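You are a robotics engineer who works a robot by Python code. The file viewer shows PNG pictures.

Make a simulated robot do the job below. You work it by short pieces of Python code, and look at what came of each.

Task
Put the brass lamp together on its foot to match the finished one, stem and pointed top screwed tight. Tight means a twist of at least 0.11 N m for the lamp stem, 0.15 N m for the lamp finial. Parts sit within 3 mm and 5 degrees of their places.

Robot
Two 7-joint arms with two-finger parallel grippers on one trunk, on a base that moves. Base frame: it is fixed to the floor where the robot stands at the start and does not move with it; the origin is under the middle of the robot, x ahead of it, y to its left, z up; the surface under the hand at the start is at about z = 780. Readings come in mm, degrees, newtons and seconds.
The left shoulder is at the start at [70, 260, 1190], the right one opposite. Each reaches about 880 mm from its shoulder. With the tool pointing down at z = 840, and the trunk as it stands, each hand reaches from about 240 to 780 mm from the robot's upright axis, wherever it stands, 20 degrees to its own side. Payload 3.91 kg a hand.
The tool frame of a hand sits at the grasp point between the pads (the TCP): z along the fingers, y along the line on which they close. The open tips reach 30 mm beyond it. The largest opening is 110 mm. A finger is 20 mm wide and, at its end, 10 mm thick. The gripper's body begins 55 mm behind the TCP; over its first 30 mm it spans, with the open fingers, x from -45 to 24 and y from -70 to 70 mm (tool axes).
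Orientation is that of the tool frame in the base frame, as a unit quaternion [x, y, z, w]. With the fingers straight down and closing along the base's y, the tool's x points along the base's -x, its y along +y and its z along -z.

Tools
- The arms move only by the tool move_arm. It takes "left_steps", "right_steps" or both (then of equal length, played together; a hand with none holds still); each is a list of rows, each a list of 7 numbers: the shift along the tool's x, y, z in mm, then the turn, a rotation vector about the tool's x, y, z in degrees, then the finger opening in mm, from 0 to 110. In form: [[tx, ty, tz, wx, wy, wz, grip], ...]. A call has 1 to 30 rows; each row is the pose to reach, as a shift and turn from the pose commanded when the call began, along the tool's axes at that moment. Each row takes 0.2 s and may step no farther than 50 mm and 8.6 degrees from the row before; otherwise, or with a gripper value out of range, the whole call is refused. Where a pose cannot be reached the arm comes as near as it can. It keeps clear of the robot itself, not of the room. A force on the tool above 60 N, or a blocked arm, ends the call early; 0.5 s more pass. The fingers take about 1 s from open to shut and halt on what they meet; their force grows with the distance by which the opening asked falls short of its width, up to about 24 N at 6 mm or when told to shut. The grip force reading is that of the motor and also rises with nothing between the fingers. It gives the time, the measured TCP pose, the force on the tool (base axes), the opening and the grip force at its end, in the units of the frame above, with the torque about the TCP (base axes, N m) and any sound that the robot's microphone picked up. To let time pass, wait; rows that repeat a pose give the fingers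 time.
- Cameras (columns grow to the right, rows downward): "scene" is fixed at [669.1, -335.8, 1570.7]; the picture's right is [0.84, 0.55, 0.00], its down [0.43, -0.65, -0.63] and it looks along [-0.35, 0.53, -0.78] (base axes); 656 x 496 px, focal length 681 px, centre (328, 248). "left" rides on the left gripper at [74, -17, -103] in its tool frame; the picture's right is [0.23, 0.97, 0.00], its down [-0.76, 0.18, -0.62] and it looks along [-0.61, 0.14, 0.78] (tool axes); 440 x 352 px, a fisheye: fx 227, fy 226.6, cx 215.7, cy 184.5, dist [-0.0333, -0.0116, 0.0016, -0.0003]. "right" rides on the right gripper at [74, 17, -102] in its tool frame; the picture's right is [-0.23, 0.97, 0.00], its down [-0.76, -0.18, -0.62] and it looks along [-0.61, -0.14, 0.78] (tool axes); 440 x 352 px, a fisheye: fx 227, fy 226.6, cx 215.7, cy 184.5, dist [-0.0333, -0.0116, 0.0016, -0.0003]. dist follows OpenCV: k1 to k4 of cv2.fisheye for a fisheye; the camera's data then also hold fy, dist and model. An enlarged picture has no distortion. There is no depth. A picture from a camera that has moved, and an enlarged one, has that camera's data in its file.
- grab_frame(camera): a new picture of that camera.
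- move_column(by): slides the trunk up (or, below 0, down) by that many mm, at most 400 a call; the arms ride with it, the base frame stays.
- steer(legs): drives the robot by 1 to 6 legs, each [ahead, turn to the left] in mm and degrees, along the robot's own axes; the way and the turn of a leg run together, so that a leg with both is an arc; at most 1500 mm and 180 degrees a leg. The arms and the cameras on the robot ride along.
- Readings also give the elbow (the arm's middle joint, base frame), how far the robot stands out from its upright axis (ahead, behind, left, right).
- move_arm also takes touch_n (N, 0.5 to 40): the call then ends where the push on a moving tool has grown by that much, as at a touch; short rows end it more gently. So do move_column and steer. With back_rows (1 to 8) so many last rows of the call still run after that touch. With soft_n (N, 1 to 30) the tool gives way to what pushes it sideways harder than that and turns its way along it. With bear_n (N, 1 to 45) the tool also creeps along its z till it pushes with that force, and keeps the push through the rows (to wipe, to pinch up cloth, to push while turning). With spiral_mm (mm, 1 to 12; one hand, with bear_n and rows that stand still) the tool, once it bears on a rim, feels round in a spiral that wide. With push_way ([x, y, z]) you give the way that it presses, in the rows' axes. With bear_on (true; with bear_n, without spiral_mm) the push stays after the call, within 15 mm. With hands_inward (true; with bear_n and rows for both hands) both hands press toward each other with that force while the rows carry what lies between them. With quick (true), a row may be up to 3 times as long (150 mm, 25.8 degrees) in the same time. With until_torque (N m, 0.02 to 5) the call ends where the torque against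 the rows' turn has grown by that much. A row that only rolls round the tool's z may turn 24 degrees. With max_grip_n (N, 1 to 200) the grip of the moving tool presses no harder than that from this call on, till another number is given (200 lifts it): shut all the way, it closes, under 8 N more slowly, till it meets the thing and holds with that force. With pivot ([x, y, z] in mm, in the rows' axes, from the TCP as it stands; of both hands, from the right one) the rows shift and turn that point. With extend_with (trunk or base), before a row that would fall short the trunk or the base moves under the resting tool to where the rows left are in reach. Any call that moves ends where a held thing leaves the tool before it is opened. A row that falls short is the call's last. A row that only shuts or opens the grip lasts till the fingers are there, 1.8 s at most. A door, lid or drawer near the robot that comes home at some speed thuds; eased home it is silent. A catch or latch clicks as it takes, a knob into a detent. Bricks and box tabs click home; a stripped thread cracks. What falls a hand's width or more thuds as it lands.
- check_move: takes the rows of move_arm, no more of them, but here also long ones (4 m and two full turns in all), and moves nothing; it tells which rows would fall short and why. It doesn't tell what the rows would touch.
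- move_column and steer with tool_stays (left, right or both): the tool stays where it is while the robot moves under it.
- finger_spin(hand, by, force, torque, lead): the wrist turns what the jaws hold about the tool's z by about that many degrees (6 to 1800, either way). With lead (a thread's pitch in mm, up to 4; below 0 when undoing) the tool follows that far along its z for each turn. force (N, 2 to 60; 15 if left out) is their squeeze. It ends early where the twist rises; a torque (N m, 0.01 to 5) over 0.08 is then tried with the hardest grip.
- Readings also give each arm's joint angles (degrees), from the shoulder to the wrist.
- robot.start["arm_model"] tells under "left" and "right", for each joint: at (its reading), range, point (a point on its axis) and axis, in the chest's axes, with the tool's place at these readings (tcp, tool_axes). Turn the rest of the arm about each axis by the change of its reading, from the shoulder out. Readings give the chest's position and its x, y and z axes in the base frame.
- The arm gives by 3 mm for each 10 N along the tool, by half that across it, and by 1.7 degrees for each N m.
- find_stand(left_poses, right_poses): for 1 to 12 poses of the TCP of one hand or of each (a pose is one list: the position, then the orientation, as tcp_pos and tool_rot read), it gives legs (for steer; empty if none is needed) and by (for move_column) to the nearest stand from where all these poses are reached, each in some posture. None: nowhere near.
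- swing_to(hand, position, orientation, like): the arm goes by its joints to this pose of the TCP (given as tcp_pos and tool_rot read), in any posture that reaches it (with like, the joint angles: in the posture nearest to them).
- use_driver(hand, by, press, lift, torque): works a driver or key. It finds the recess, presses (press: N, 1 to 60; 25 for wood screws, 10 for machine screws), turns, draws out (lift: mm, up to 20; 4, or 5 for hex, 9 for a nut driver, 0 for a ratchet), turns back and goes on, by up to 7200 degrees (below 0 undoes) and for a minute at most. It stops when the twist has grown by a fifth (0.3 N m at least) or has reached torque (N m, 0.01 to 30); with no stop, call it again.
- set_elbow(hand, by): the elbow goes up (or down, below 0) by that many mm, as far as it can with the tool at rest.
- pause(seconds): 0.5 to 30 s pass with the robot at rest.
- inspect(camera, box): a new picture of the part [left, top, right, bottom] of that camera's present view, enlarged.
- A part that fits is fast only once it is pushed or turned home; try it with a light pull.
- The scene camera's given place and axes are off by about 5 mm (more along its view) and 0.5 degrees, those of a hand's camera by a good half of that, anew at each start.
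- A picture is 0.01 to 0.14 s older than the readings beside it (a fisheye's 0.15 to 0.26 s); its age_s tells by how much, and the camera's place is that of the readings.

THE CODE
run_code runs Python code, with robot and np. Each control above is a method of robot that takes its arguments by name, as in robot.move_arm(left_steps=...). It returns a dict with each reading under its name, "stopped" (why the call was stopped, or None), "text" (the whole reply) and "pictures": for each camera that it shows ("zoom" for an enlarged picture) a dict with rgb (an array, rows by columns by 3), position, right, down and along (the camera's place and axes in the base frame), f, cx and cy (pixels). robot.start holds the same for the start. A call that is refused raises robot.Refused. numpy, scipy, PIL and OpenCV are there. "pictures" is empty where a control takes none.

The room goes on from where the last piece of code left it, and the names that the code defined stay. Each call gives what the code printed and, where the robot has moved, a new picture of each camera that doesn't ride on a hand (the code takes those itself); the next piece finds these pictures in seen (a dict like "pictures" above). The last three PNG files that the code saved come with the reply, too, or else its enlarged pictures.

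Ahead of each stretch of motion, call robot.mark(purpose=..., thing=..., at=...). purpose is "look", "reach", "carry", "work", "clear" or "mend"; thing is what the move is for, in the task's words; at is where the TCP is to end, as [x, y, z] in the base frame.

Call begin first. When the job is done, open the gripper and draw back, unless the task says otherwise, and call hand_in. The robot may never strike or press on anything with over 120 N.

Request:
begin()

```text
The code runs in /workdir/runs/start0.
t: 0.0
left_tcp_pos: [518.0, 363.4, 1059.3]
left_tool_rot: [-0.001, 1.0, 0.001, 0.0]
left_wrist_force: [-0.5, 0.1, -0.5]
left_moment: [-0.04, -0.01, -0.02]
left_finger_gap: 110.0
left_gripper_force: 0.1
left_joint angles: [122.3, 44.3, -116.0, 100.4, -83.6, 21.6, 142.0]
left_elbow: [320.8, 505.9, 1332.9]
right_tcp_pos: [372.9, -99.6, 1042.2]
right_tool_rot: [0.0, 1.0, -0.001, -0.001]
right_wrist_force: [0.5, -0.2, -0.4]
right_moment: [0.0, 0.0, -0.04]
right_finger_gap: 110.2
right_gripper_force: 0.1
right_joint angles: [109.9, 16.1, -86.7, 131.1, -83.6, 20.1, -153.3]
right_elbow: [420.5, -334.9, 1319.5]
trunk travel left (down, up): [-700.0, 240.0]
robot x, y, heading: [2.1, 2.1, -0.0]
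stands out: [571.0, 284.0, 585.0, 404.0]
chest position: [-0.4, 0.0, 1189.5]
chest axes: [[1.0, 0.0, -0.0002], [0.0, 1.0, -0.0001], [0.0002, 0.0001, 1.0]]
at 0 s; pictures: scene
```

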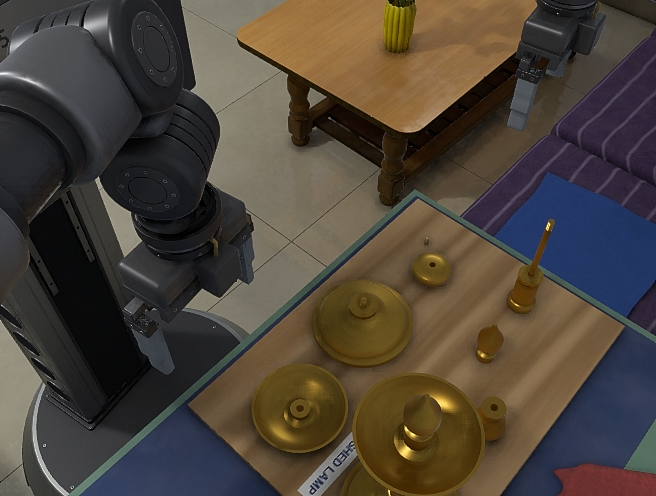

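```python
from PIL import Image
import cv2
print(robot.start.keys())
print(robot.start['arm_model'])
def save(p,name,scale=1):
    im=Image.fromarray(p['rgb'])
    if scale!=1: im=im.resize((int(im.width*scale),int(im.height*scale)),Image.LANCZOS)
    im.save(name)
r=robot.grab_frame(camera='left'); L0=r['pictures']['left']; print({k:v for k,v in L0.items() if k!='rgb'})
r=robot.grab_frame(camera='right'); R0=r['pictures']['right']
S0=robot.start['pictures']['scene'];print({k:v for k,v in S0.items() if k!='rgb'})
save(L0,'l.png',2);save(R0,'r.png',2)
z=robot.inspect(camera='scene',box=[230,190,600,496]); Z0=z['pictures']['zoom'];print({k:v for k,v in Z0.items() if k!='rgb'},Z0['rgb'].shape)
save(Z0,'z.png')
```

```text
dict_keys(['stopped', 'text', 't', 'left_tcp_pos', 'left_tool_rot', 'left_wrist_force', 'left_moment', 'left_finger_gap', 'left_gripper_force', 'left_joint angles', 'left_elbow', 'right_tcp_pos', 'right_tool_rot', 'right_wrist_force', 'right_moment', 'right_finger_gap', 'right_gripper_force', 'right_joint angles', 'right_elbow', 'trunk travel left (down, up)', 'robot x, y, heading', 'stands out', 'chest position', 'chest axes', 'pictures', 'arm_model'])
{'left': {'at': [122.25, 44.35, -116.03, 100.37, -83.65, 21.59, 141.96], 'range': [[-66.0, 170.0], [-23.0, 147.0], [-147.0, 147.0], [2.0, 144.0], [-84.0, 84.0], [-115.0, 115.0], [-172.0, 172.0]], 'point': [[69.8, 187.6, 0.1], [69.8, 260.0, 0.1], [138.4, 339.4, 43.5], [322.3, 504.6, 143.5], [494.5, 346.4, 130.8], [517.0, 364.1, 58.7], [517.0, 364.2, 3.7]], 'axis': [[0.0, -1.0, -0.0001], [-0.5338, -0.0001, 0.8456], [-0.6047, -0.699, -0.3818], [0.2203, 0.3139, -0.9235], [-0.7326, -0.5718, -0.3691], [-0.6156, 0.788, 0.0012], [-0.0002, -0.0017, 1.0]], 'slides': [False, False, False, False, False, False, False],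 'tcp': [517.0, 364.4, -131.3], 'tool_axes': [[-1.0, 0.0008, -0.0002], [0.0008, 1.0, 0.0017], [0.0002, 0.0017, -1.0]]}, 'right': {'at': [109.92, 16.1, -86.69, 131.13, -83.65, 20.14, -153.29], 'range': [[-66.0, 170.0], [-23.0, 147.0], [-147.0, 147.0], [2.0, 144.0], [-84.0, 84.0], [-115.0, 115.0], [-172.0, 172.0]], 'point': [[69.8, -187.9, 0.1], [69.8, -260.3, 0.1], [172.3, -291.8, 37.2], [419.0, -335.5, 128.6], [349.2, -112.4, 115.3], [373.0, -100.4, 42.5], [373.0, -100.3, -12.5]], 'axis': [[0.0, -1.0, -0.0001], [0.3409, 0.0001, -0.9401], [0.9032, -0.2773, 0.3275], [-0.3554, -0.0556, 0.9331], [0.8386, 0.422, 0.3446], [-0.4497, 0.8932, 0.0005], [0.0, 0.0006, -1.0]], 'slides': [False, False, False, False, False, False, False], 'tcp': [373.0, -100.3, -147.5], 'tool_axes': [[-1.0, -0.0003, 0.0], [-0.0003, 1.0, 0.0006], [0.0, 0.0006, -1.0]]}}
{'position': array([ 444.6,  347.8, 1160.5]), 'right': array([-0.2277,  0.9737,  0.0015]), 'down': array([0.7617, 0.1771, 0.6231]), 'along': array([ 0.6066,  0.1431, -0.782 ]), 'f': 227.0, 'cx': 215.7, 'cy': 184.5, 'fy': 226.6, 'dist': array([-0.0333, -0.0116,  0.0016, -0.0003]), 'model': 'fisheye', 'age_s': 0.249}
{'position': array([ 669.1, -335.8, 1570.7]), 'right': array([0.8357, 0.5491, 0.    ]), 'down': array([ 0.4266, -0.6493, -0.6296]), 'along': array([-0.3457,  0.5262, -0.7769]), 'f': 681.4, 'cx': 328.0, 'cy': 248.0, 'age_s': 0.101}
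{'position': array([ 669.1, -335.8, 1570.7]), 'right': array([0.8357, 0.5491, 0.    ]), 'down': array([ 0.4266, -0.6493, -0.6296]), 'along': array([-0.3457,  0.5262, -0.7769]), 'f': 1104.5, 'cx': 187.0, 'cy': 94.0, 'age_s': 0.101} (496, 656, 3)
at 0 s; pictures: l.png, r.png, z.png
```

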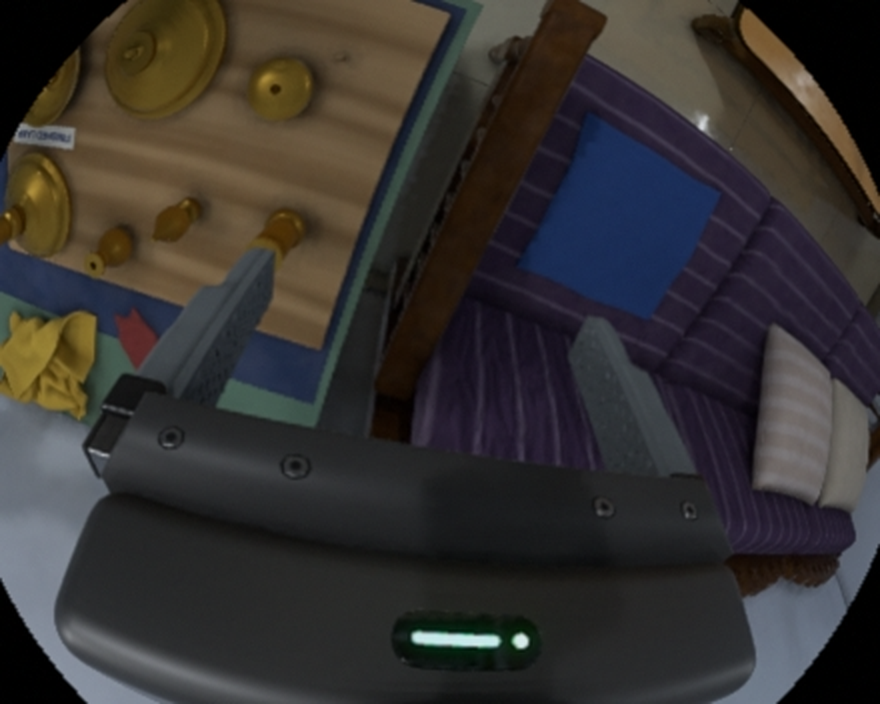

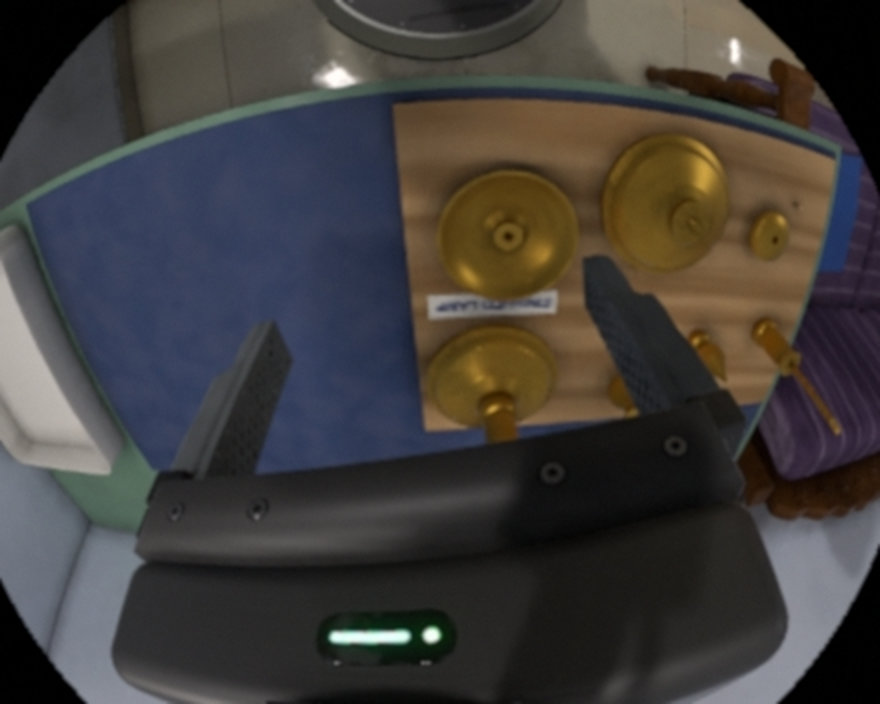

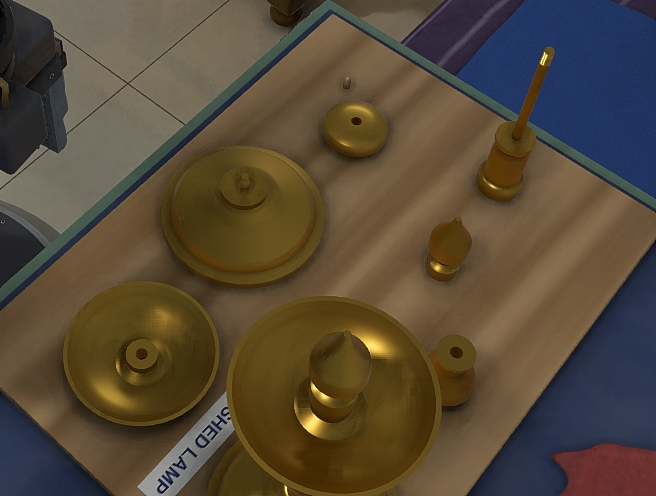

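```python
def zoom(cam,box,name=None):
    z=robot.inspect(camera=cam,box=box)['pictures']['zoom']
    if name: save(z,name)
    return z
Za=zoom('scene',[300,265,430,375],'a.png')
Zb=zoom('scene',[440,205,600,325],'b.png')
Zc=zoom('scene',[330,350,530,496],'c.png')
```

```text
at 0 s; pictures: a.png, b.png, c.png
```

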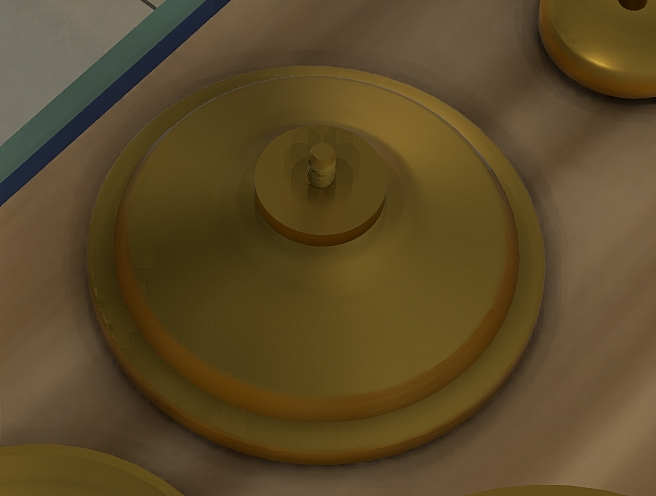

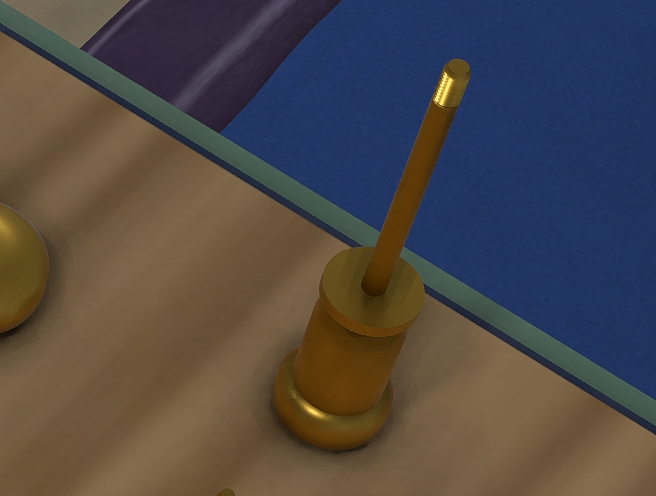

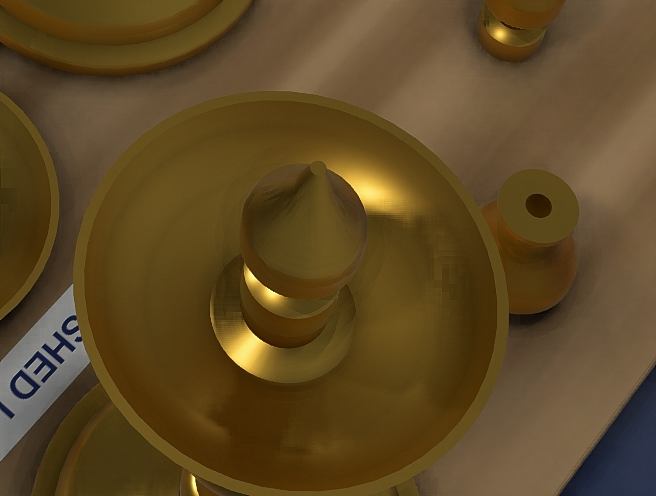

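```python
Zd=zoom('scene',[390,225,480,295],'a.png')
Ze=zoom('scene',[240,355,370,465],'b.png')
Zf=zoom('left',[0,20,170,160],'c.png')
```

```text
at 0 s; pictures: a.png, b.png, c.png
```

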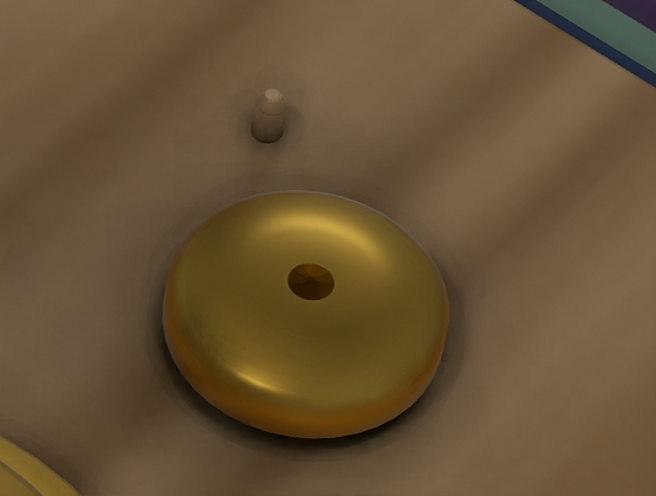

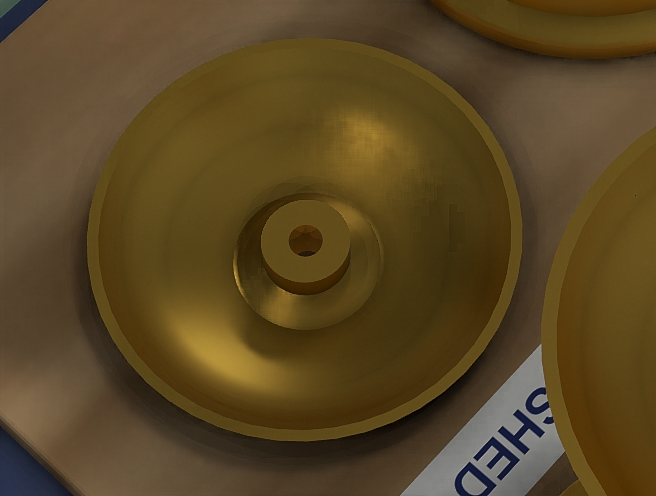

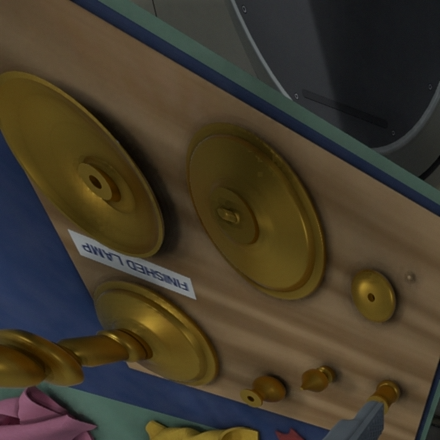

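```python
Zg=zoom('left',[0,80,50,140],'a.png')
print({k:v for k,v in Zg.items() if k!='rgb'},Zg['rgb'].shape)
print({k:v for k,v in Zf.items() if k!='rgb'},Zf['rgb'].shape)
Zh=zoom('left',[0,60,110,160],'b.png')
Zi=zoom('right',[200,150,320,240],'c.png')
```

```text
{'position': array([ 444.6,  347.8, 1160.5]), 'right': array([-0.2277,  0.9737,  0.0015]), 'down': array([0.7617, 0.1771, 0.6231]), 'along': array([ 0.6066,  0.1431, -0.782 ]), 'f': 232.8, 'cx': 499.0, 'cy': 499.0, 'age_s': 0.249} (440, 440, 3)
{'position': array([ 444.6,  347.8, 1160.5]), 'right': array([-0.2277,  0.9737,  0.0015]), 'down': array([0.7617, 0.1771, 0.6231]), 'along': array([ 0.6066,  0.1431, -0.782 ]), 'f': 216.3, 'cx': 463.7, 'cy': 463.7, 'age_s': 0.249} (440, 440, 3)
at 0 s; pictures: a.png, b.png, c.png
```

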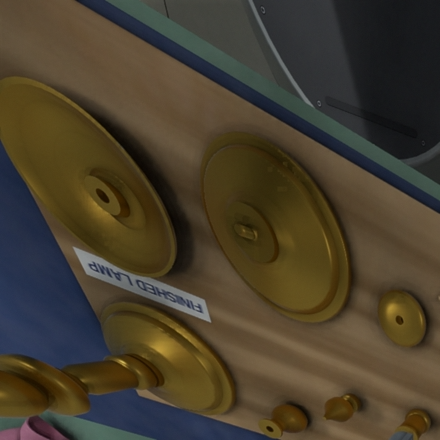

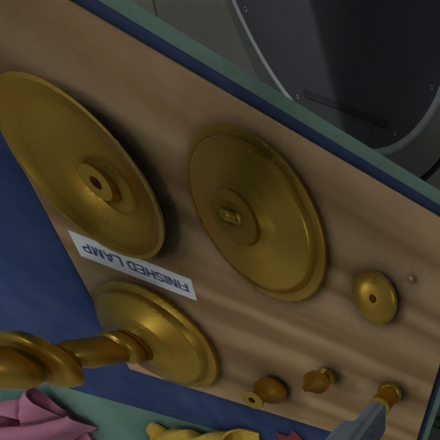

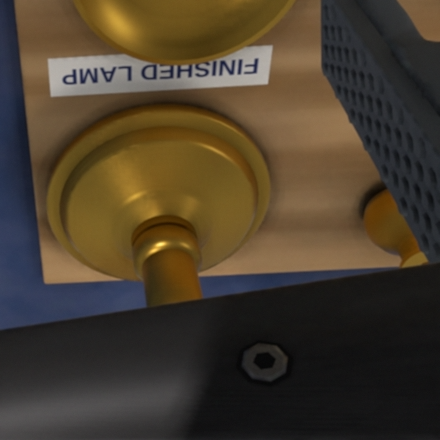

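```python
from scipy.spatial.transform import Rotation as Rot
from scipy.optimize import least_squares
def ray(p,u,v):
    if p.get('model')=='fisheye':
        K=np.array([[p['f'],0,p['cx']],[0,p['fy'],p['cy']],[0,0,1]])
        xd=(u-p['cx'])/p['f']; yd=(v-p['cy'])/p['fy']; rd=np.hypot(xd,yd); th=rd; k=p['dist']
        for i in range(20):
            f=th*(1+k[0]*th**2+k[1]*th**4+k[2]*th**6+k[3]*th**8)-rd
            df=1+3*k[0]*th**2+5*k[1]*th**4+7*k[2]*th**6+9*k[3]*th**8
            th-=f/df
        d=np.array([np.sin(th)*xd/max(rd,1e-9),np.sin(th)*yd/max(rd,1e-9),np.cos(th)])
    else:
        d=np.array([(u-p['cx'])/p['f'],(v-p['cy'])/p['f'],1.])
    w=d[0]*p['right']+d[1]*p['down']+d[2]*p['along']
    return np.array(p['position'],float),w/np.linalg.norm(w)
def proj(p,X):
    X=np.atleast_2d(np.array(X,float))-p['position']
    M=np.array([p['right'],p['down'],p['along']]).T
    c=np.linalg.solve(M,X.T).T
    if p.get('model')=='fisheye':
        r=np.hypot(c[:,0],c[:,1]); th=np.arctan2(r,c[:,2]);k=p['dist']
        rd=th*(1+k[0]*th**2+k[1]*th**4+k[2]*th**6+k[3]*th**8)
        return np.c_[p['cx']+p['f']*rd*c[:,0]/r,p['cy']+p['fy']*rd*c[:,1]/r]
    return np.c_[p['cx']+p['f']*c[:,0]/c[:,2],p['cy']+p['f']*c[:,1]/c[:,2]]
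def onz(p,u,v,z):
    o,d=ray(p,u,v); return o+d*(z-o[2])/d[2]
def tri(*obs):
    A=np.zeros((3,3));b=np.zeros(3);rs=[]
    for p,u,v in obs:
        o,d=ray(p,u,v);M=np.eye(3)-np.outer(d,d);A+=M;b+=M@o;rs.append((o,M))
    X=np.linalg.solve(A,b)
    return X.round(1),[round(float(np.linalg.norm(M@(X-o))),1) for o,M in rs]
np.set_printoptions(suppress=True,precision=2,linewidth=150)
Zr1=zoom('right',[290,55,410,145],'a.png')
Zr2=zoom('right',[330,145,440,235],'b.png')
Zl1=zoom('left',[35,75,165,155],'c.png')
for z in (Zr1,Zr2,Zl1): print(z['f'],z['cx'],z['cy'],z['rgb'].shape)
```

```text
355.1 -122.7 440.2 (440, 440, 3)
362.3 -202.1 203.1 (440, 440, 3)
431.4 538.6 412.2 (440, 440, 3)
at 0 s; pictures: a.png, b.png, c.png
```

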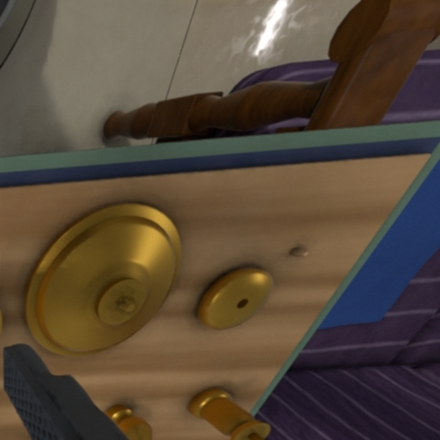

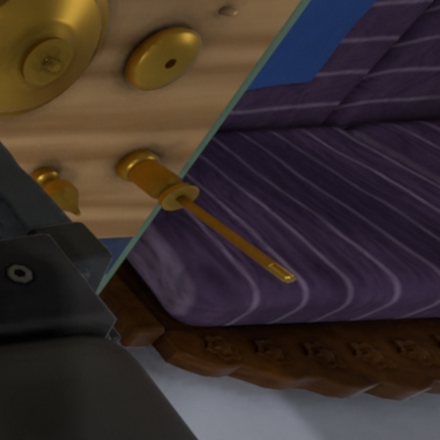

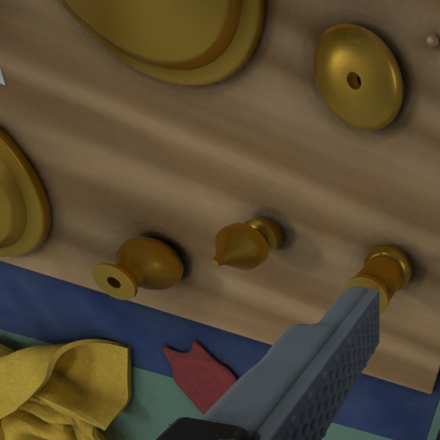

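```python
print('bead',tri((Zd,311,282),(Zr1,242.5,303),(Zl1,353.5,80.5)))
print('stud',tri((Za,321.5,153),(Zr1,126,306),(Zf,223,215)))
print('dish',tri((Ze,305.5,240.5),(Zf,95.5,182),(R0,254,118)))
print('balu',tri((Zc,538.5,205.5),(Zl1,114,283)))
print('finial',tri((Z0,458,219),(Zl1,215,263),(Zr2,79,213)))
print('rod',tri((Zb,457,67),(Zr2,291,278)))
print('shoulder',tri((Zb,373,290),(Zr2,180,198)))
print('peg',tri((Zd,272,95),(Zl1,432,41),(Zr1,304,253)))
print('corner near left',tri((Z0,331,13),(Zr1,428,154),(L0,450/2,15/2)))
print('corner near right',tri((S0,188,405),(R0,393/2,103/2)))
print('corner far left',tri((S0,624,325),(L0,321/2,349/2)))
for nm,p,uv in [('fin tip',Zc,(318,167))]:
    print(nm,[onz(p,*uv,z) for z in (1000,1050,1100)])
print(onz(Zi,160,195,790))
```

```text
bead (array([476.3, 230.8, 809.4]), [6.4, 6.5, 2.9])
stud (array([438.3, 104.1, 845.7]), [7.6, 6.5, 4.2])
dish (array([442.3, -47.6, 803.5]), [5.4, 4.4, 4.6])
balu (array([638.2,  64.6, 844.8]), [2.5, 2.5])
finial (array([596.6, 150.8, 861.9]), [5.7, 3.4, 6.0])
rod (array([600. , 245.5, 965.6]), [6.0, 6.0])
shoulder (array([600.1, 243.1, 863.3]), [5.2, 5.2])
peg (array([445.1, 276.6, 799.6]), [7.4, 3.1, 7.4])
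corner near left (array([391.5, 348.5, 789. ]), [9.0, 7.9, 3.7])
corner near right (array([ 318.5, -114.9,  799.2]), [0.2, 0.2])
corner far left (array([729.6, 299. , 792.6]), [0.5, 0.5])
fin tip [array([ 586.71,  -45.11, 1000.  ]), array([ 593.93,  -70.58, 1050.  ]), array([ 601.15,  -96.05, 1100.  ])]
[600.9  -84.91 790.  ]
at 0 s; pictures: none, as the robot has not moved
```

```python
def sheet(pics,name,cols=3,size=None,gain=1.0):
    ims=[np.clip(p['rgb'].astype(float)*gain,0,255).astype(np.uint8) for p in pics]
    h=max(i.shape[0] for i in ims);w=max(i.shape[1] for i in ims)
    rows=(len(ims)+cols-1)//cols
    S=np.zeros((rows*h,cols*w,3),np.uint8)
    for k,i in enumerate(ims):
        S[(k//cols)*h:(k//cols)*h+i.shape[0],(k%cols)*w:(k%cols)*w+i.shape[1]]=i
    Image.fromarray(S).save(name)
def zat(cam,base,X,half):
    u,v=proj(base,X)[0]
    W,H=(656,496) if cam=='scene' else (440,352)
    hh=half*(496/656) if cam=='scene' else half
    u=min(max(u,half),W-half);v=min(max(v,hh),H-hh)
    return zoom(cam,[int(u-half),int(v-hh),int(u+half),int(v+hh)])
Sf1=zoom('scene',[475,45,585,135]); Sf2=zoom('scene',[110,290,220,380]); Sf3=zoom('scene',[190,205,300,295])
sheet([Sf1,Sf2],'a.png',2,gain=1.5)
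Lf1=zoom('left',[90,105,170,185]);Lf2=zoom('left',[265,140,345,220])
Rf1=zoom('right',[95,145,175,225]);Rf2=zoom('right',[270,115,350,195])
sheet([Lf1,Lf2,Rf1,Rf2],'b.png',2,gain=1.6)
Zg2=zoom('left',[0,105,24,129],'c.png');print(Zg2['f'],Zg2['cx'],Zg2['cy'])
```

```text
944.9 1609.5 686.6
at 0 s; pictures: a.png, b.png, c.png
```

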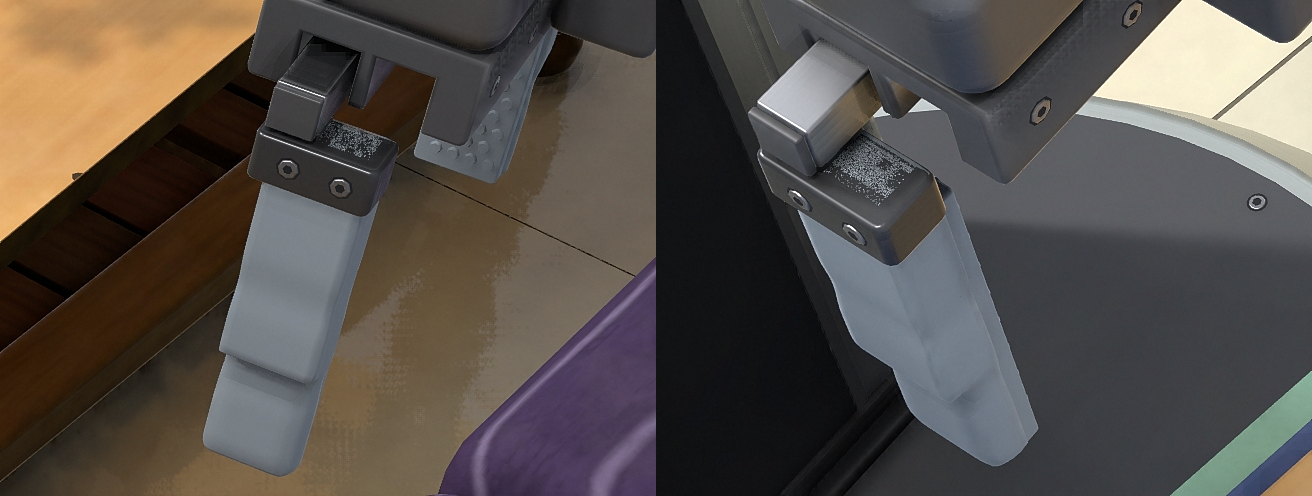

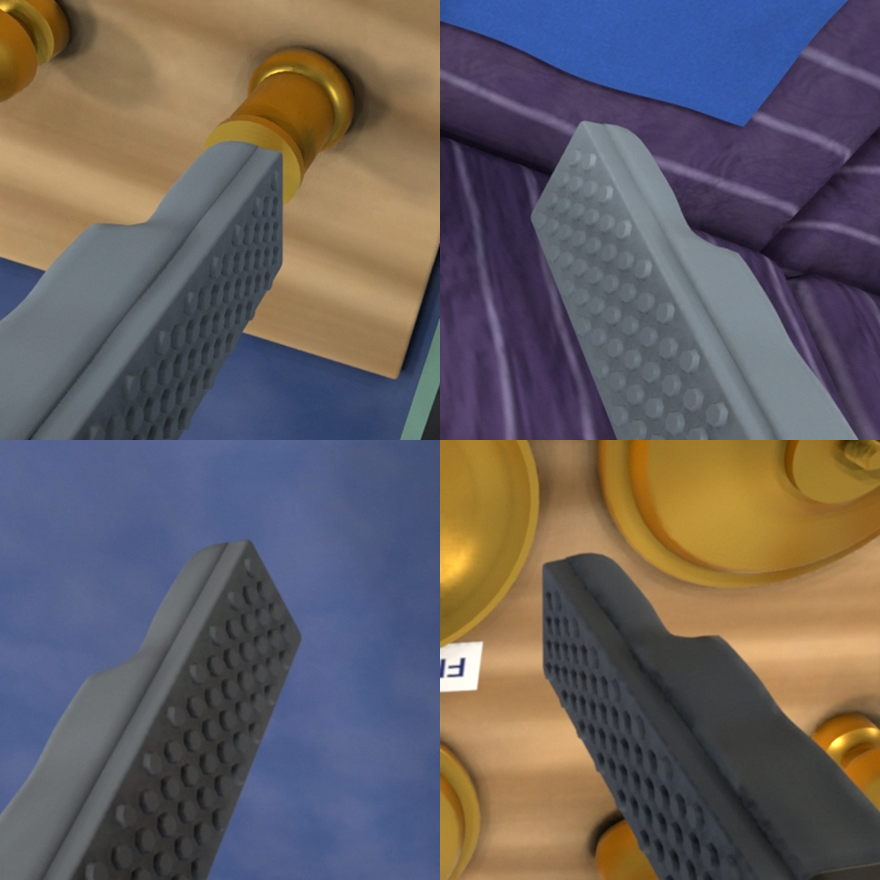

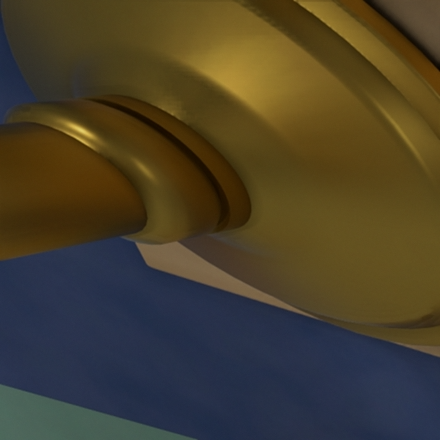

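```python
st=robot.start
def pose(r,h): return np.array(r[h+'_tcp_pos'],float),Rot.from_quat(r[h+'_tool_rot'])
for h,ps in (('left',(Lf1,Lf2)),('right',(Rf1,Rf2))):
    P,R=pose(st,h)
    for p,y in zip(ps,(-55,55)):
        print(h,y,proj(p,[P+R.apply([x,y,30]) for x in (10,-10)]).round(1).tolist())
    print(R.inv().apply(ps[0]['position']-P),R.inv().apply(ps[0]['right']),R.inv().apply(ps[0]['down']),R.inv().apply(ps[0]['along']))
print(st['left_tool_rot'],st['left_tcp_pos'])
pts0={'bead':[476,231,809],'stud':[438,104,846],'dish':[442,-48,803],'balu':[638,65,845],'fin':[597,151,862],'rod':[600,245,966],'peg':[445,277,800],'c1':[391,348,789],'c2':[318,-115,799],'c3':[730,299,793]}
ZL={k:zat('left',L0,pts0[k],25) for k in ['bead','stud','balu','fin','peg','c1']}
ZR={k:zat('right',R0,pts0[k],25) for k in ['bead','stud','dish','rod','c1','c2']}
sheet(list(ZL.values()),'a.png',3,gain=1.4);sheet(list(ZR.values()),'b.png',3,gain=1.2)
ZS={k:zat('scene',S0,pts0[k],50) for k in ['fin','c1','c2','c3']}
sheet(list(ZS.values()),'c.png',2,gain=1.4)
```

```text
left -55 [[261.6, 134.9], [263.1, 256.8]]
left 55 [[137.1, 104.9], [82.9, 208.4]]
[  73.43  -15.25 -101.23] [0.23 0.97 0.  ] [-0.76  0.18 -0.62] [-0.61  0.14  0.78]
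right -55 [[244.2, 73.4], [301.4, 180.3]]
right 55 [[117.5, 89.5], [117.7, 207.3]]
[  73.91   16.99 -102.49] [-0.23  0.97 -0.01] [-0.76 -0.18 -0.62] [-0.61 -0.14  0.78]
[-0.001, 1.0, 0.001, 0.0] [518.0, 363.4, 1059.3]
at 0 s; pictures: a.png, b.png, c.png
```

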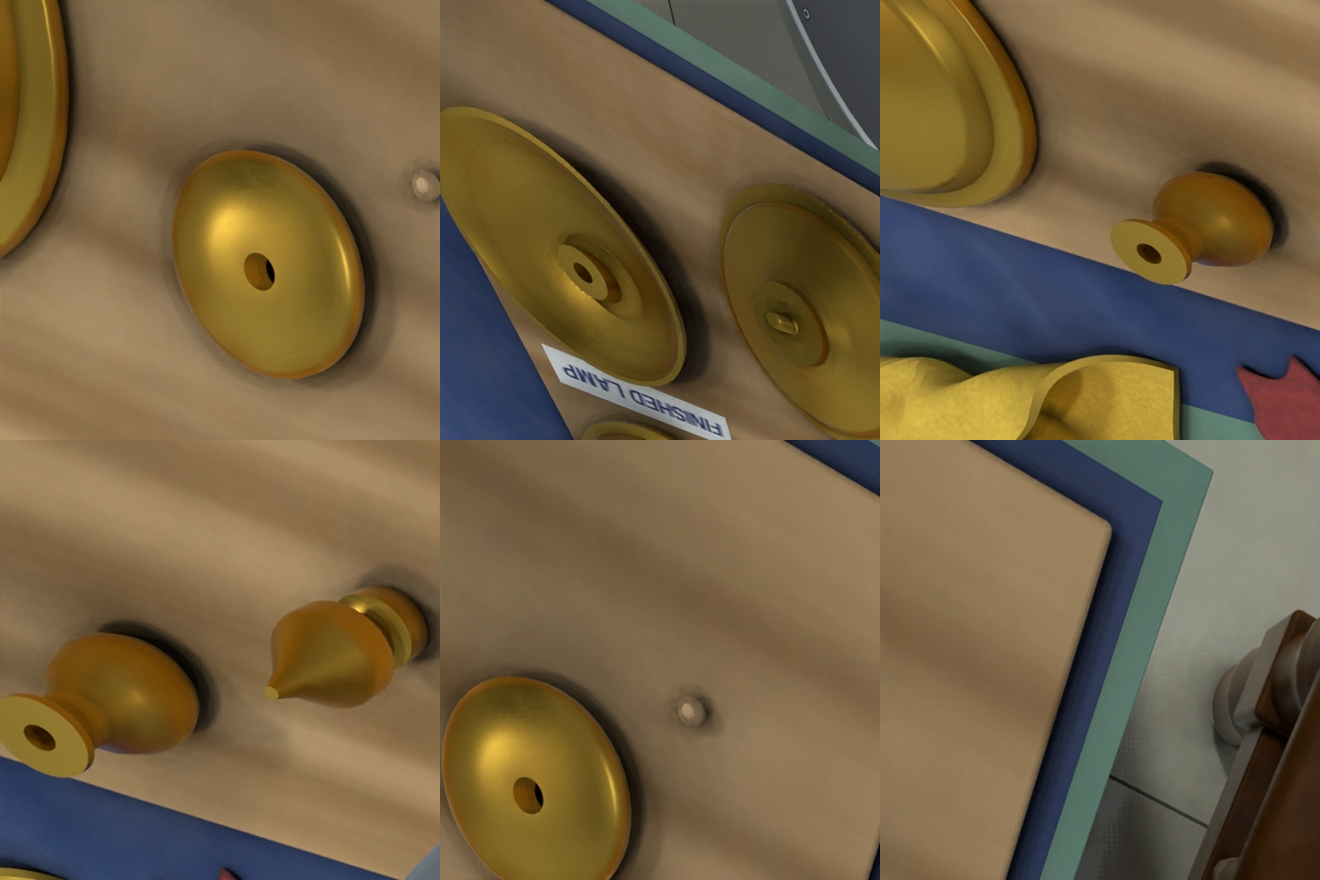

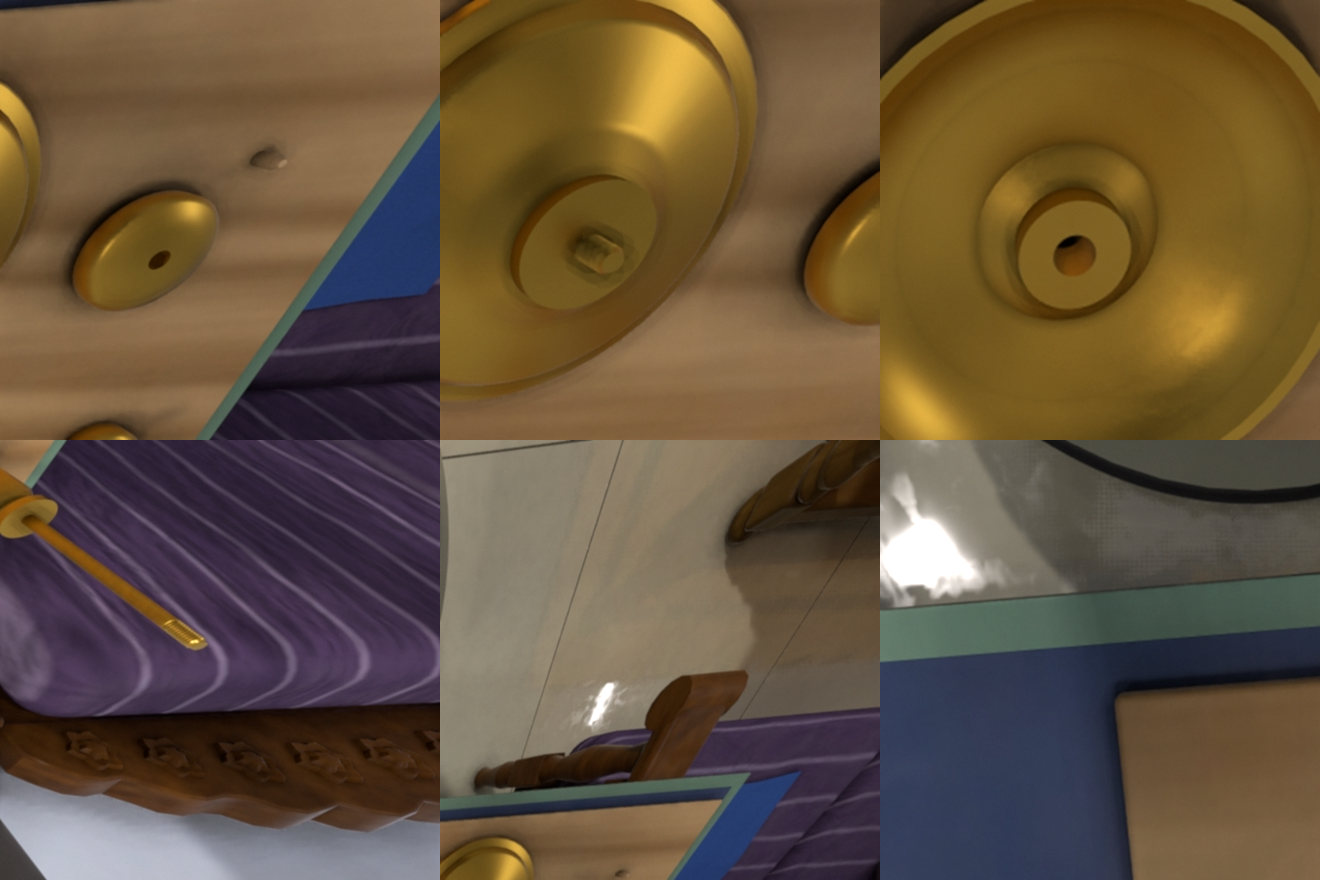

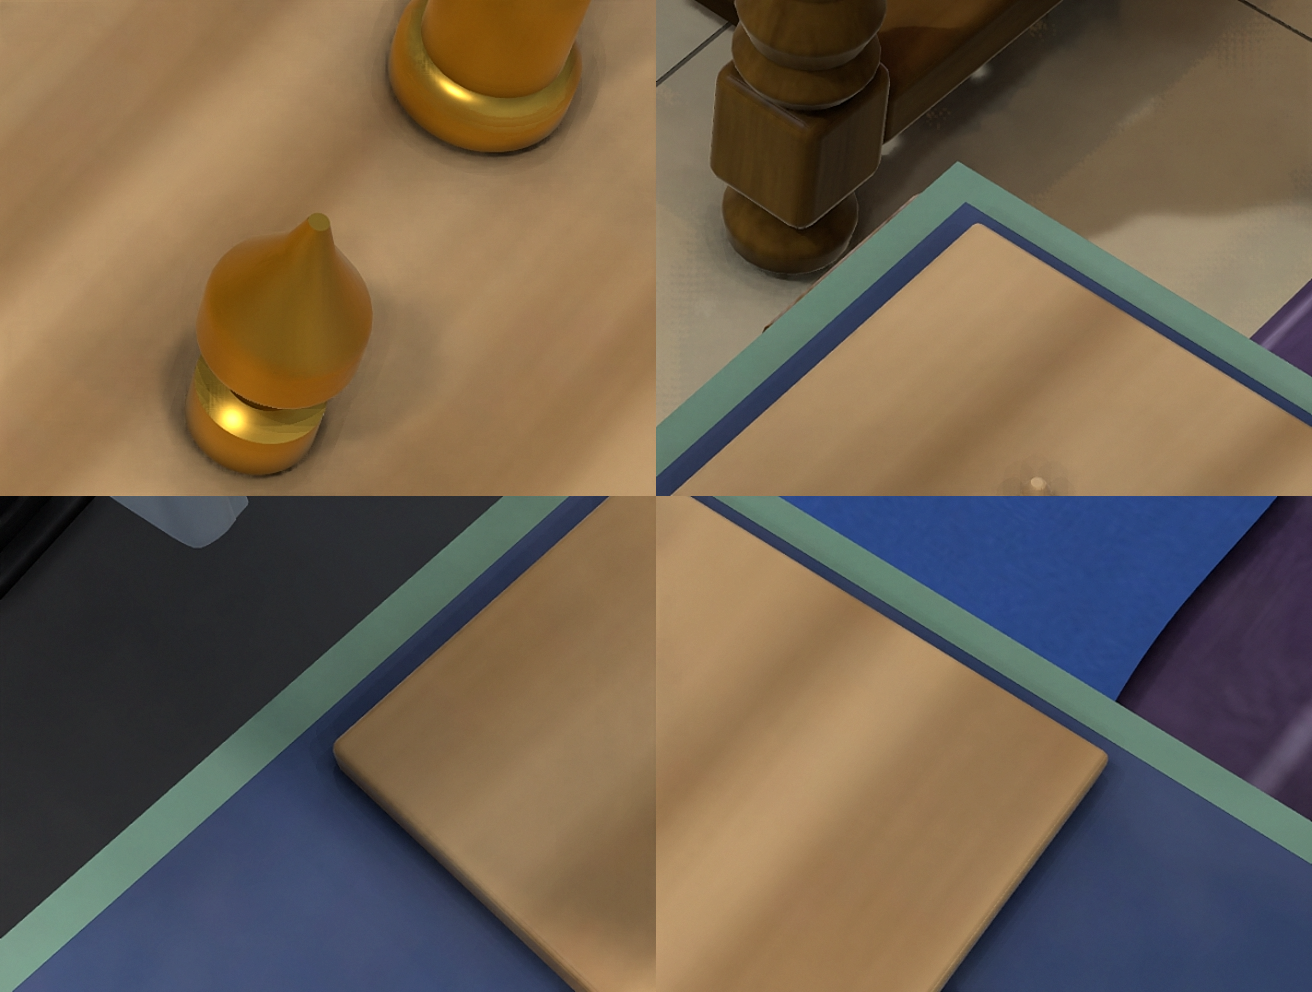

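```python
for i in range(2):
    r=robot.grab_frame(camera='left'); print(r.keys()); print(r['text']); print(r['pictures']['left']['position'])
```

```text
dict_keys(['stopped', 'text', 'taken', 'pictures'])
taken
[ 444.6  347.8 1160.5]
dict_keys(['stopped', 'text', 'taken', 'pictures'])
taken
[ 444.6  347.8 1160.5]
at 0 s; pictures: none, as the robot has not moved
```

```python
r=robot.pause(seconds=0.5); print(r['text'])
r2=robot.grab_frame(camera='left'); print(r2['pictures']['left']['position'])
r2=robot.grab_frame(camera='right'); print(r2['pictures']['right']['position'], R0['position'])
```

```text
t: 0.5
left_tcp_pos: [518.0, 363.4, 1059.3]
left_tool_rot: [0.0, 1.0, 0.001, 0.0]
left_wrist_force: [0.4, -0.4, -0.8]
left_mean force: [0.48, -0.31, 0.02]
left_moment: [0.01, -0.02, 0.0]
left_finger_gap: 110.0
left_gripper_force: 0.1
left_joint angles: [122.2, 44.3, -116.0, 100.4, -83.6, 21.6, 142.0]
left_elbow: [320.8, 505.9, 1332.9]
right_tcp_pos: [372.9, -99.6, 1042.2]
right_tool_rot: [0.0, 1.0, -0.001, -0.001]
right_wrist_force: [-0.2, -0.2, -0.4]
right_mean force: [-0.35, 0.03, -0.37]
right_moment: [0.04, 0.01, -0.01]
right_finger_gap: 110.2
right_gripper_force: 0.1
right_joint angles: [109.9, 16.1, -86.7, 131.1, -83.6, 20.1, -153.3]
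right_elbow: [421.4, -333.0, 1320.3]
trunk travel left (down, up): [-700.0, 240.0]
robot x, y, heading: [2.1, 2.1, -0.0]
stands out: [571.0, 284.0, 585.0, 404.0]
chest position: [-0.4, 0.0, 1189.5]
chest axes: [[1.0, 0.0, -0.0002], [0.0, 1.0, -0.0001], [0.0002, 0.0001, 1.0]]
[ 444.6  347.7 1160.4]
[ 299.2  -82.4 1144.9] [ 299.2  -82.4 1144.8]
at 1 s; pictures: scene
```

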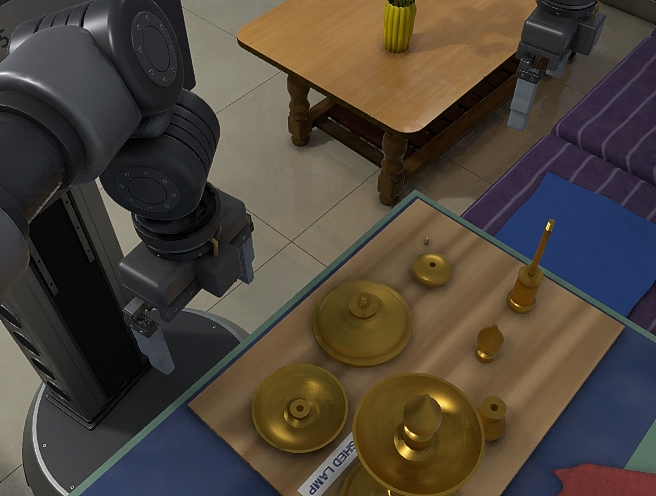

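```python
def orth(M):
    U,s,Vt=np.linalg.svd(M);return U@Vt
def camM(p): return orth(np.array([p['right'],p['down'],p['along']]).T)
CH=np.array(st['chest axes']).T
MOUNT={}
for h,p,sy in (('left',L0,-1),('right',R0,1)):
    TA=orth(CH@np.array(st['arm_model'][h]['tool_axes']).T)
    MOUNT[h]=(np.array([74,17.2*sy,-102.5]),TA.T@camM(p))
    print(h,(TA.T@camM(p)).T.round(4).tolist())
def toolpose(p,h):
    t,M=MOUNT[h];Rt=camM(p)@M.T
    return np.array(p['position'])-Rt@t,Rt
print(toolpose(L0,'left')[0],toolpose(R0,'right')[0])
CAL={c:np.zeros(6) for c in ('scene','left','right')}
def fix(p,c,cal=None):
    d=(CAL if cal is None else cal)[c];M=camM(p)
    q=dict(p);q['position']=np.array(p['position'])+M@d[:3]
    M2=M@Rot.from_rotvec(np.radians(d[3:])).as_matrix()
    q['right'],q['down'],q['along']=M2.T
    return q
OBS=[]  # (point, cam, pic, u, v, sigma_px)
def ob(n,c,p,u,v,s=1.5): OBS.append((n,c,{k:x for k,x in p.items() if k!='rgb'},u,v,s))
ob('bead','left',ZL['bead'],259.5,271.5);ob('peg','left',ZL['peg'],249,271);ob('stud','left',ZL['stud'],335,319,3);ob('dish','left',ZL['stud'],143,272.5)
ob('balu','left',ZL['fin'],39.5,297.5);ob('fin','left',ZL['fin'],271.5,253.5);ob('tc','left',ZL['c1'],333.5,32);ob('mc','left',ZL['c1'],282,61)
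ob('bead','right',ZR['bead'],159.5,260);ob('peg','right',ZR['bead'],282,164);ob('stud','right',ZR['stud'],170,261,3);ob('dish','right',ZR['dish'],194.5,255.5)
ob('rod','right',ZR['rod'],199,203,2);ob('tc','right',ZR['c1'],309,333);ob('mc','right',ZR['c1'],292,347);ob('c2','right',ZR['c2'],236,254,3);ob('fin','right',Zr2,79,213)
ob('fin','scene',ZS['fin'],318.5,222);ob('tc','scene',ZS['c1'],302.5,161);ob('mc','scene',ZS['c1'],309.5,202);ob('peg','scene',Zd,272,95);ob('c2','scene',ZS['c2'],333,250,3)
ob('bead','scene',Zd,311,282);ob('stud','scene',Za,321.5,153,2);ob('dish','scene',Ze,305.5,240.5);ob('balu','scene',Zc,538.5,205.5);ob('rod','scene',Zb,457,67,2)
FOBS=[] # (hand, toolpose, sx, sy, gap, cam, pic,u,v,s)
def fob(h,tp,sx,sy,gap,c,p,u,v,s=3): FOBS.append((h,tp,sx,sy,gap,c,{k:x for k,x in p.items() if k!='rgb'},u,v,s))
TL=toolpose(L0,'left');TR=toolpose(R0,'right')
fob('left',TL,1,-1,110,'left',Lf1,282,152);fob('left',TL,-1,-1,110,'left',Lf1,283,262);fob('left',TL,1,1,110,'left',Lf2,143,121);fob('left',TL,-1,1,110,'left',Lf2,91,217)
fob('right',TR,1,-1,110,'right',Rf1,248,101);fob('right',TR,-1,-1,110,'right',Rf1,302,197);fob('right',TR,1,1,110,'right',Rf2,103,123);fob('right',TR,-1,1,110,'right',Rf2,103,233)
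fob('left',TL,1,1,110,'scene',Sf1,414,158,4);fob('left',TL,-1,1,110,'scene',Sf1,495,183,4);fob('right',TR,-1,-1,110,'scene',Sf2,382,430,4)
PT={}
def BA(verbose=True):
    global CAL,FG
    names=sorted({o[0] for o in OBS})
    x0=[np.concatenate([CAL[c] for c in ('scene','left','right')]),[9.5,0,30]]
    for n in names:
        x0.append(PT[n] if n in PT else tri(*[(fix(o[2],o[1]),o[3],o[4]) for o in OBS if o[0]==n])[0])
    x0=np.concatenate(x0)
    def res(x,show=False):
        cal={c:x[6*i:6*i+6] for i,c in enumerate(('scene','left','right'))};fg=x[18:21]
        r=[cal['scene']/[5,5,8,.5,.5,.5],cal['left']/[3,3,3,.35,.35,.35],cal['right']/[3,3,3,.35,.35,.35],(fg-[9.5,0,30])/[.7,.5,.7]]
        for n,c,p,u,v,s in OBS:
            i=names.index(n);e=proj(fix(p,c,cal),x[21+3*i:24+3*i])[0]-[u,v];r.append(e/s)
            if show and np.abs(e/s).max()>1.5: print(n,c,e)
        for h,tp,sx,sy,gap,c,p,u,v,s in FOBS:
            X=tp[0]+tp[1]@[sx*fg[0],sy*(gap/2+fg[1]),fg[2]];e=proj(fix(p,c,cal),X)[0]-[u,v];r.append(e/s)
            if show and np.abs(e/s).max()>1.5: print('finger',h,sx,sy,c,e)
        return np.concatenate(r)
    s=least_squares(res,x0);x=s.x;res(x,verbose)
    sd=np.sqrt(np.diag(np.linalg.inv(s.jac.T@s.jac)))
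    CAL={c:x[6*i:6*i+6] for i,c in enumerate(('scene','left','right'))};FG=x[18:21]
    for i,n in enumerate(names):
        PT[n]=x[21+3*i:24+3*i]
        if verbose: print(n,PT[n],sd[21+3*i:24+3*i])
    if verbose:
        for i,c in enumerate(CAL): print(c,CAL[c],sd[6*i:6*i+6])
        print('fg',FG,'cost',2*s.cost,len(s.fun)-len(x))
BA()
```

```text
left [[0.2285, 0.9735, 0.0], [-0.7616, 0.1787, -0.6229], [-0.6065, 0.1423, 0.7823]]
right [[-0.2274, 0.9738, -0.0023], [-0.7615, -0.1793, -0.6229], [-0.607, -0.1399, 0.7823]]
[ 518.61  365.1  1058.03] [ 373.18  -99.53 1042.28]
balu [638.36  59.6  844.11] [0.91 0.75 1.41]
bead [474.52 230.67 808.79] [0.82 0.56 1.27]
c2 [ 315.46 -113.21  787.2 ] [1.07 0.8  2.27]
dish [440.47 -47.83 804.79] [0.86 0.51 1.45]
fin [595.43 150.53 862.27] [0.74 0.61 1.16]
mc [381.19 361.09 779.49] [1.03 0.81 1.82]
peg [443.26 275.84 800.3 ] [0.86 0.61 1.38]
rod [600.99 251.4  961.29] [0.75 1.41 1.65]
stud [436.06 104.82 847.35] [0.82 0.74 1.46]
tc [373.02 372.72 778.66] [1.06 0.85 1.89]
scene [ 0.92 -0.45  2.56 -0.3   0.06  0.3 ] [2.44 2.5  1.65 0.19 0.17 0.12]
left [ 0.78 -0.54 -1.65  0.3  -0.43 -0.07] [0.58 0.73 1.11 0.22 0.17 0.12]
right [ 0.13 -2.99 -4.61  0.02  0.37 -0.13] [0.5  0.77 1.07 0.22 0.14 0.11]
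fg [ 9.58  0.32 30.14] cost 15.914476096665851 46
at 1 s; pictures: none, as the robot has not moved
```

```python
def circ(p,c,pts,xy=None,z=None,z0=820):
    q=fix(p,c)
    def res(x):
        cx,cy,zz,r=x
        X=np.array([onz(q,u,v,zz) for u,v in pts])
        e=list(np.hypot(X[:,0]-cx,X[:,1]-cy)-r)
        if xy is not None: e+=[10*(cx-xy[0]),10*(cy-xy[1])]
        if z is not None: e+=[10*(zz-z)]
        return e
    X=np.array([onz(q,u,v,z or z0) for u,v in pts]).mean(0)
    s=least_squares(res,[X[0],X[1],z or z0,10]);return s.x,np.abs(s.fun).max().round(2)
f=PT['stud'][:2]
print('foot rim',circ(Za,'scene',[(88,255),(544,260),(316,66),(320,453)],f))
print('boss',circ(Za,'scene',[(254,180),(386,180),(320,125),(320,235)],f))
print('foot step',circ(Za,'scene',[(118,240),(519,240),(316,76),(320,398)],f))
print('stem sh',circ(Zb,'scene',[(321,285),(425,292),(373,247),(372,327)],PT['rod'][:2]))
print('dish rim',circ(Ze,'scene',[(87,240),(522,232),(315,38),(300,441)],PT['dish'][:2]))
print('dish hub',circ(Ze,'scene',[(261,241),(350,241),(306,199),(305,283)],PT['dish'][:2]))
print('dish hole',circ(Ze,'scene',[(288.5,241),(322.5,241),(306,225),(305,256.5)],PT['dish'][:2]))
print('dish cone',circ(Ze,'scene',[(234,262),(383,258),(308,193),(305,330)],PT['dish'][:2]))
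print('balu top',circ(Zc,'scene',[(498,206),(579,207),(538,169),(540,243)],PT['balu'][:2]))
print('balu hole',circ(Zc,'scene',[(525,205),(552,206),(538,193.5),(539,218)],PT['balu'][:2]))
print('bead hole',circ(Zd,'scene',[(288,282),(334,282),(311,263.5),(311,300)],PT['bead'][:2]))
def sil(p,c,xy,u,v):
    o,d=ray(fix(p,c),u,v);t=np.dot(np.array(xy)-o[:2],d[:2])/np.dot(d[:2],d[:2]);X=o+t*d
    return np.hypot(*(X[:2]-xy)).round(1),X[2].round(1)
print('bead',sil(Zd,'scene',PT['bead'][:2],164,312),sil(Zd,'scene',PT['bead'][:2],449,315))
print('rod',sil(Zb,'scene',PT['rod'][:2],432,100),sil(Zb,'scene',PT['rod'][:2],456,108),sil(Zb,'scene',PT['rod'][:2],364,280),sil(Zb,'scene',PT['rod'][:2],386,287))
print('stem base',sil(Zb,'scene',PT['rod'][:2],274,390),sil(Zb,'scene',PT['rod'][:2],392,410))
print('stem barrel',sil(Zb,'scene',PT['rod'][:2],306,335),sil(Zb,'scene',PT['rod'][:2],396,365))
print('finial',sil(ZS['fin'],'scene',PT['fin'][:2],197,310),sil(ZS['fin'],'scene',PT['fin'][:2],372,325),sil(ZS['fin'],'scene',PT['fin'][:2],189,410),sil(ZS['fin'],'scene',PT['fin'][:2],320,430))
print('balu',sil(ZL['fin'],'left',PT['balu'][:2],95,194),sil(ZL['fin'],'left',PT['balu'][:2],150,313))
print('stud',sil(Za,'scene',f,308,165),sil(Za,'scene',f,335,165))
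print('peg',sil(Zd,'scene',PT['peg'][:2],251,128),sil(Zd,'scene',PT['peg'][:2],284,130))
ff=onz(fix(Zi,'right'),160,195,795);print(ff)
for z in (1020,1040,1060):print(onz(fix(Zc,'scene'),318,167,z))
```

```text
foot rim (array([436.07, 104.82, 796.85,  67.61]), np.float64(0.14))
boss (array([436.06, 104.82, 834.53,  18.96]), np.float64(0.08))
foot step (array([436.07, 104.82, 807.49,  57.5 ]), np.float64(1.81))
stem sh (array([600.99, 251.4 , 855.53,  16.18]), np.float64(0.2))
dish rim (array([440.47, -47.84, 810.89,  57.95]), np.float64(0.07))
dish hub (array([440.47, -47.84, 804.83,  12.04]), np.float64(0.16))
dish hole (array([440.47, -47.84, 804.77,   4.56]), np.float64(0.06))
dish cone (array([440.48, -47.83, 792.57,  20.08]), np.float64(0.47))
balu top (array([638.37,  59.6 , 844.15,  14.11]), np.float64(0.06))
balu hole (array([638.37,  59.6 , 844.09,   4.68]), np.float64(0.13))
bead hole (array([474.52, 230.67, 808.82,   4.55]), np.float64(0.05))
bead (np.float64(27.5), np.float64(791.7)) (np.float64(27.7), np.float64(808.4))
rod (np.float64(3.3), np.float64(945.2)) (np.float64(3.8), np.float64(945.3)) (np.float64(3.1), np.float64(857.1)) (np.float64(3.9), np.float64(857.6))
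stem base (np.float64(17.7), np.float64(786.8)) (np.float64(19.9), np.float64(799.7))
stem barrel (np.float64(14.0), np.float64(820.8)) (np.float64(15.7), np.float64(822.6))
finial (np.float64(16.1), np.float64(820.6)) (np.float64(15.5), np.float64(836.6)) (np.float64(11.6), np.float64(784.8)) (np.float64(13.4), np.float64(795.1))
balu (np.float64(20.2), np.float64(795.6)) (np.float64(18.7), np.float64(815.4))
stud (np.float64(3.7), np.float64(841.4)) (np.float64(3.9), np.float64(842.3))
peg (np.float64(3.2), np.float64(788.6)) (np.float64(3.5), np.float64(789.8))
[593.4  -80.54 795.  ]
[ 591.59  -57.67 1020.  ]
[ 594.41  -67.72 1040.  ]
[ 597.22  -77.77 1060.  ]
at 1 s; pictures: none, as the robot has not moved
```

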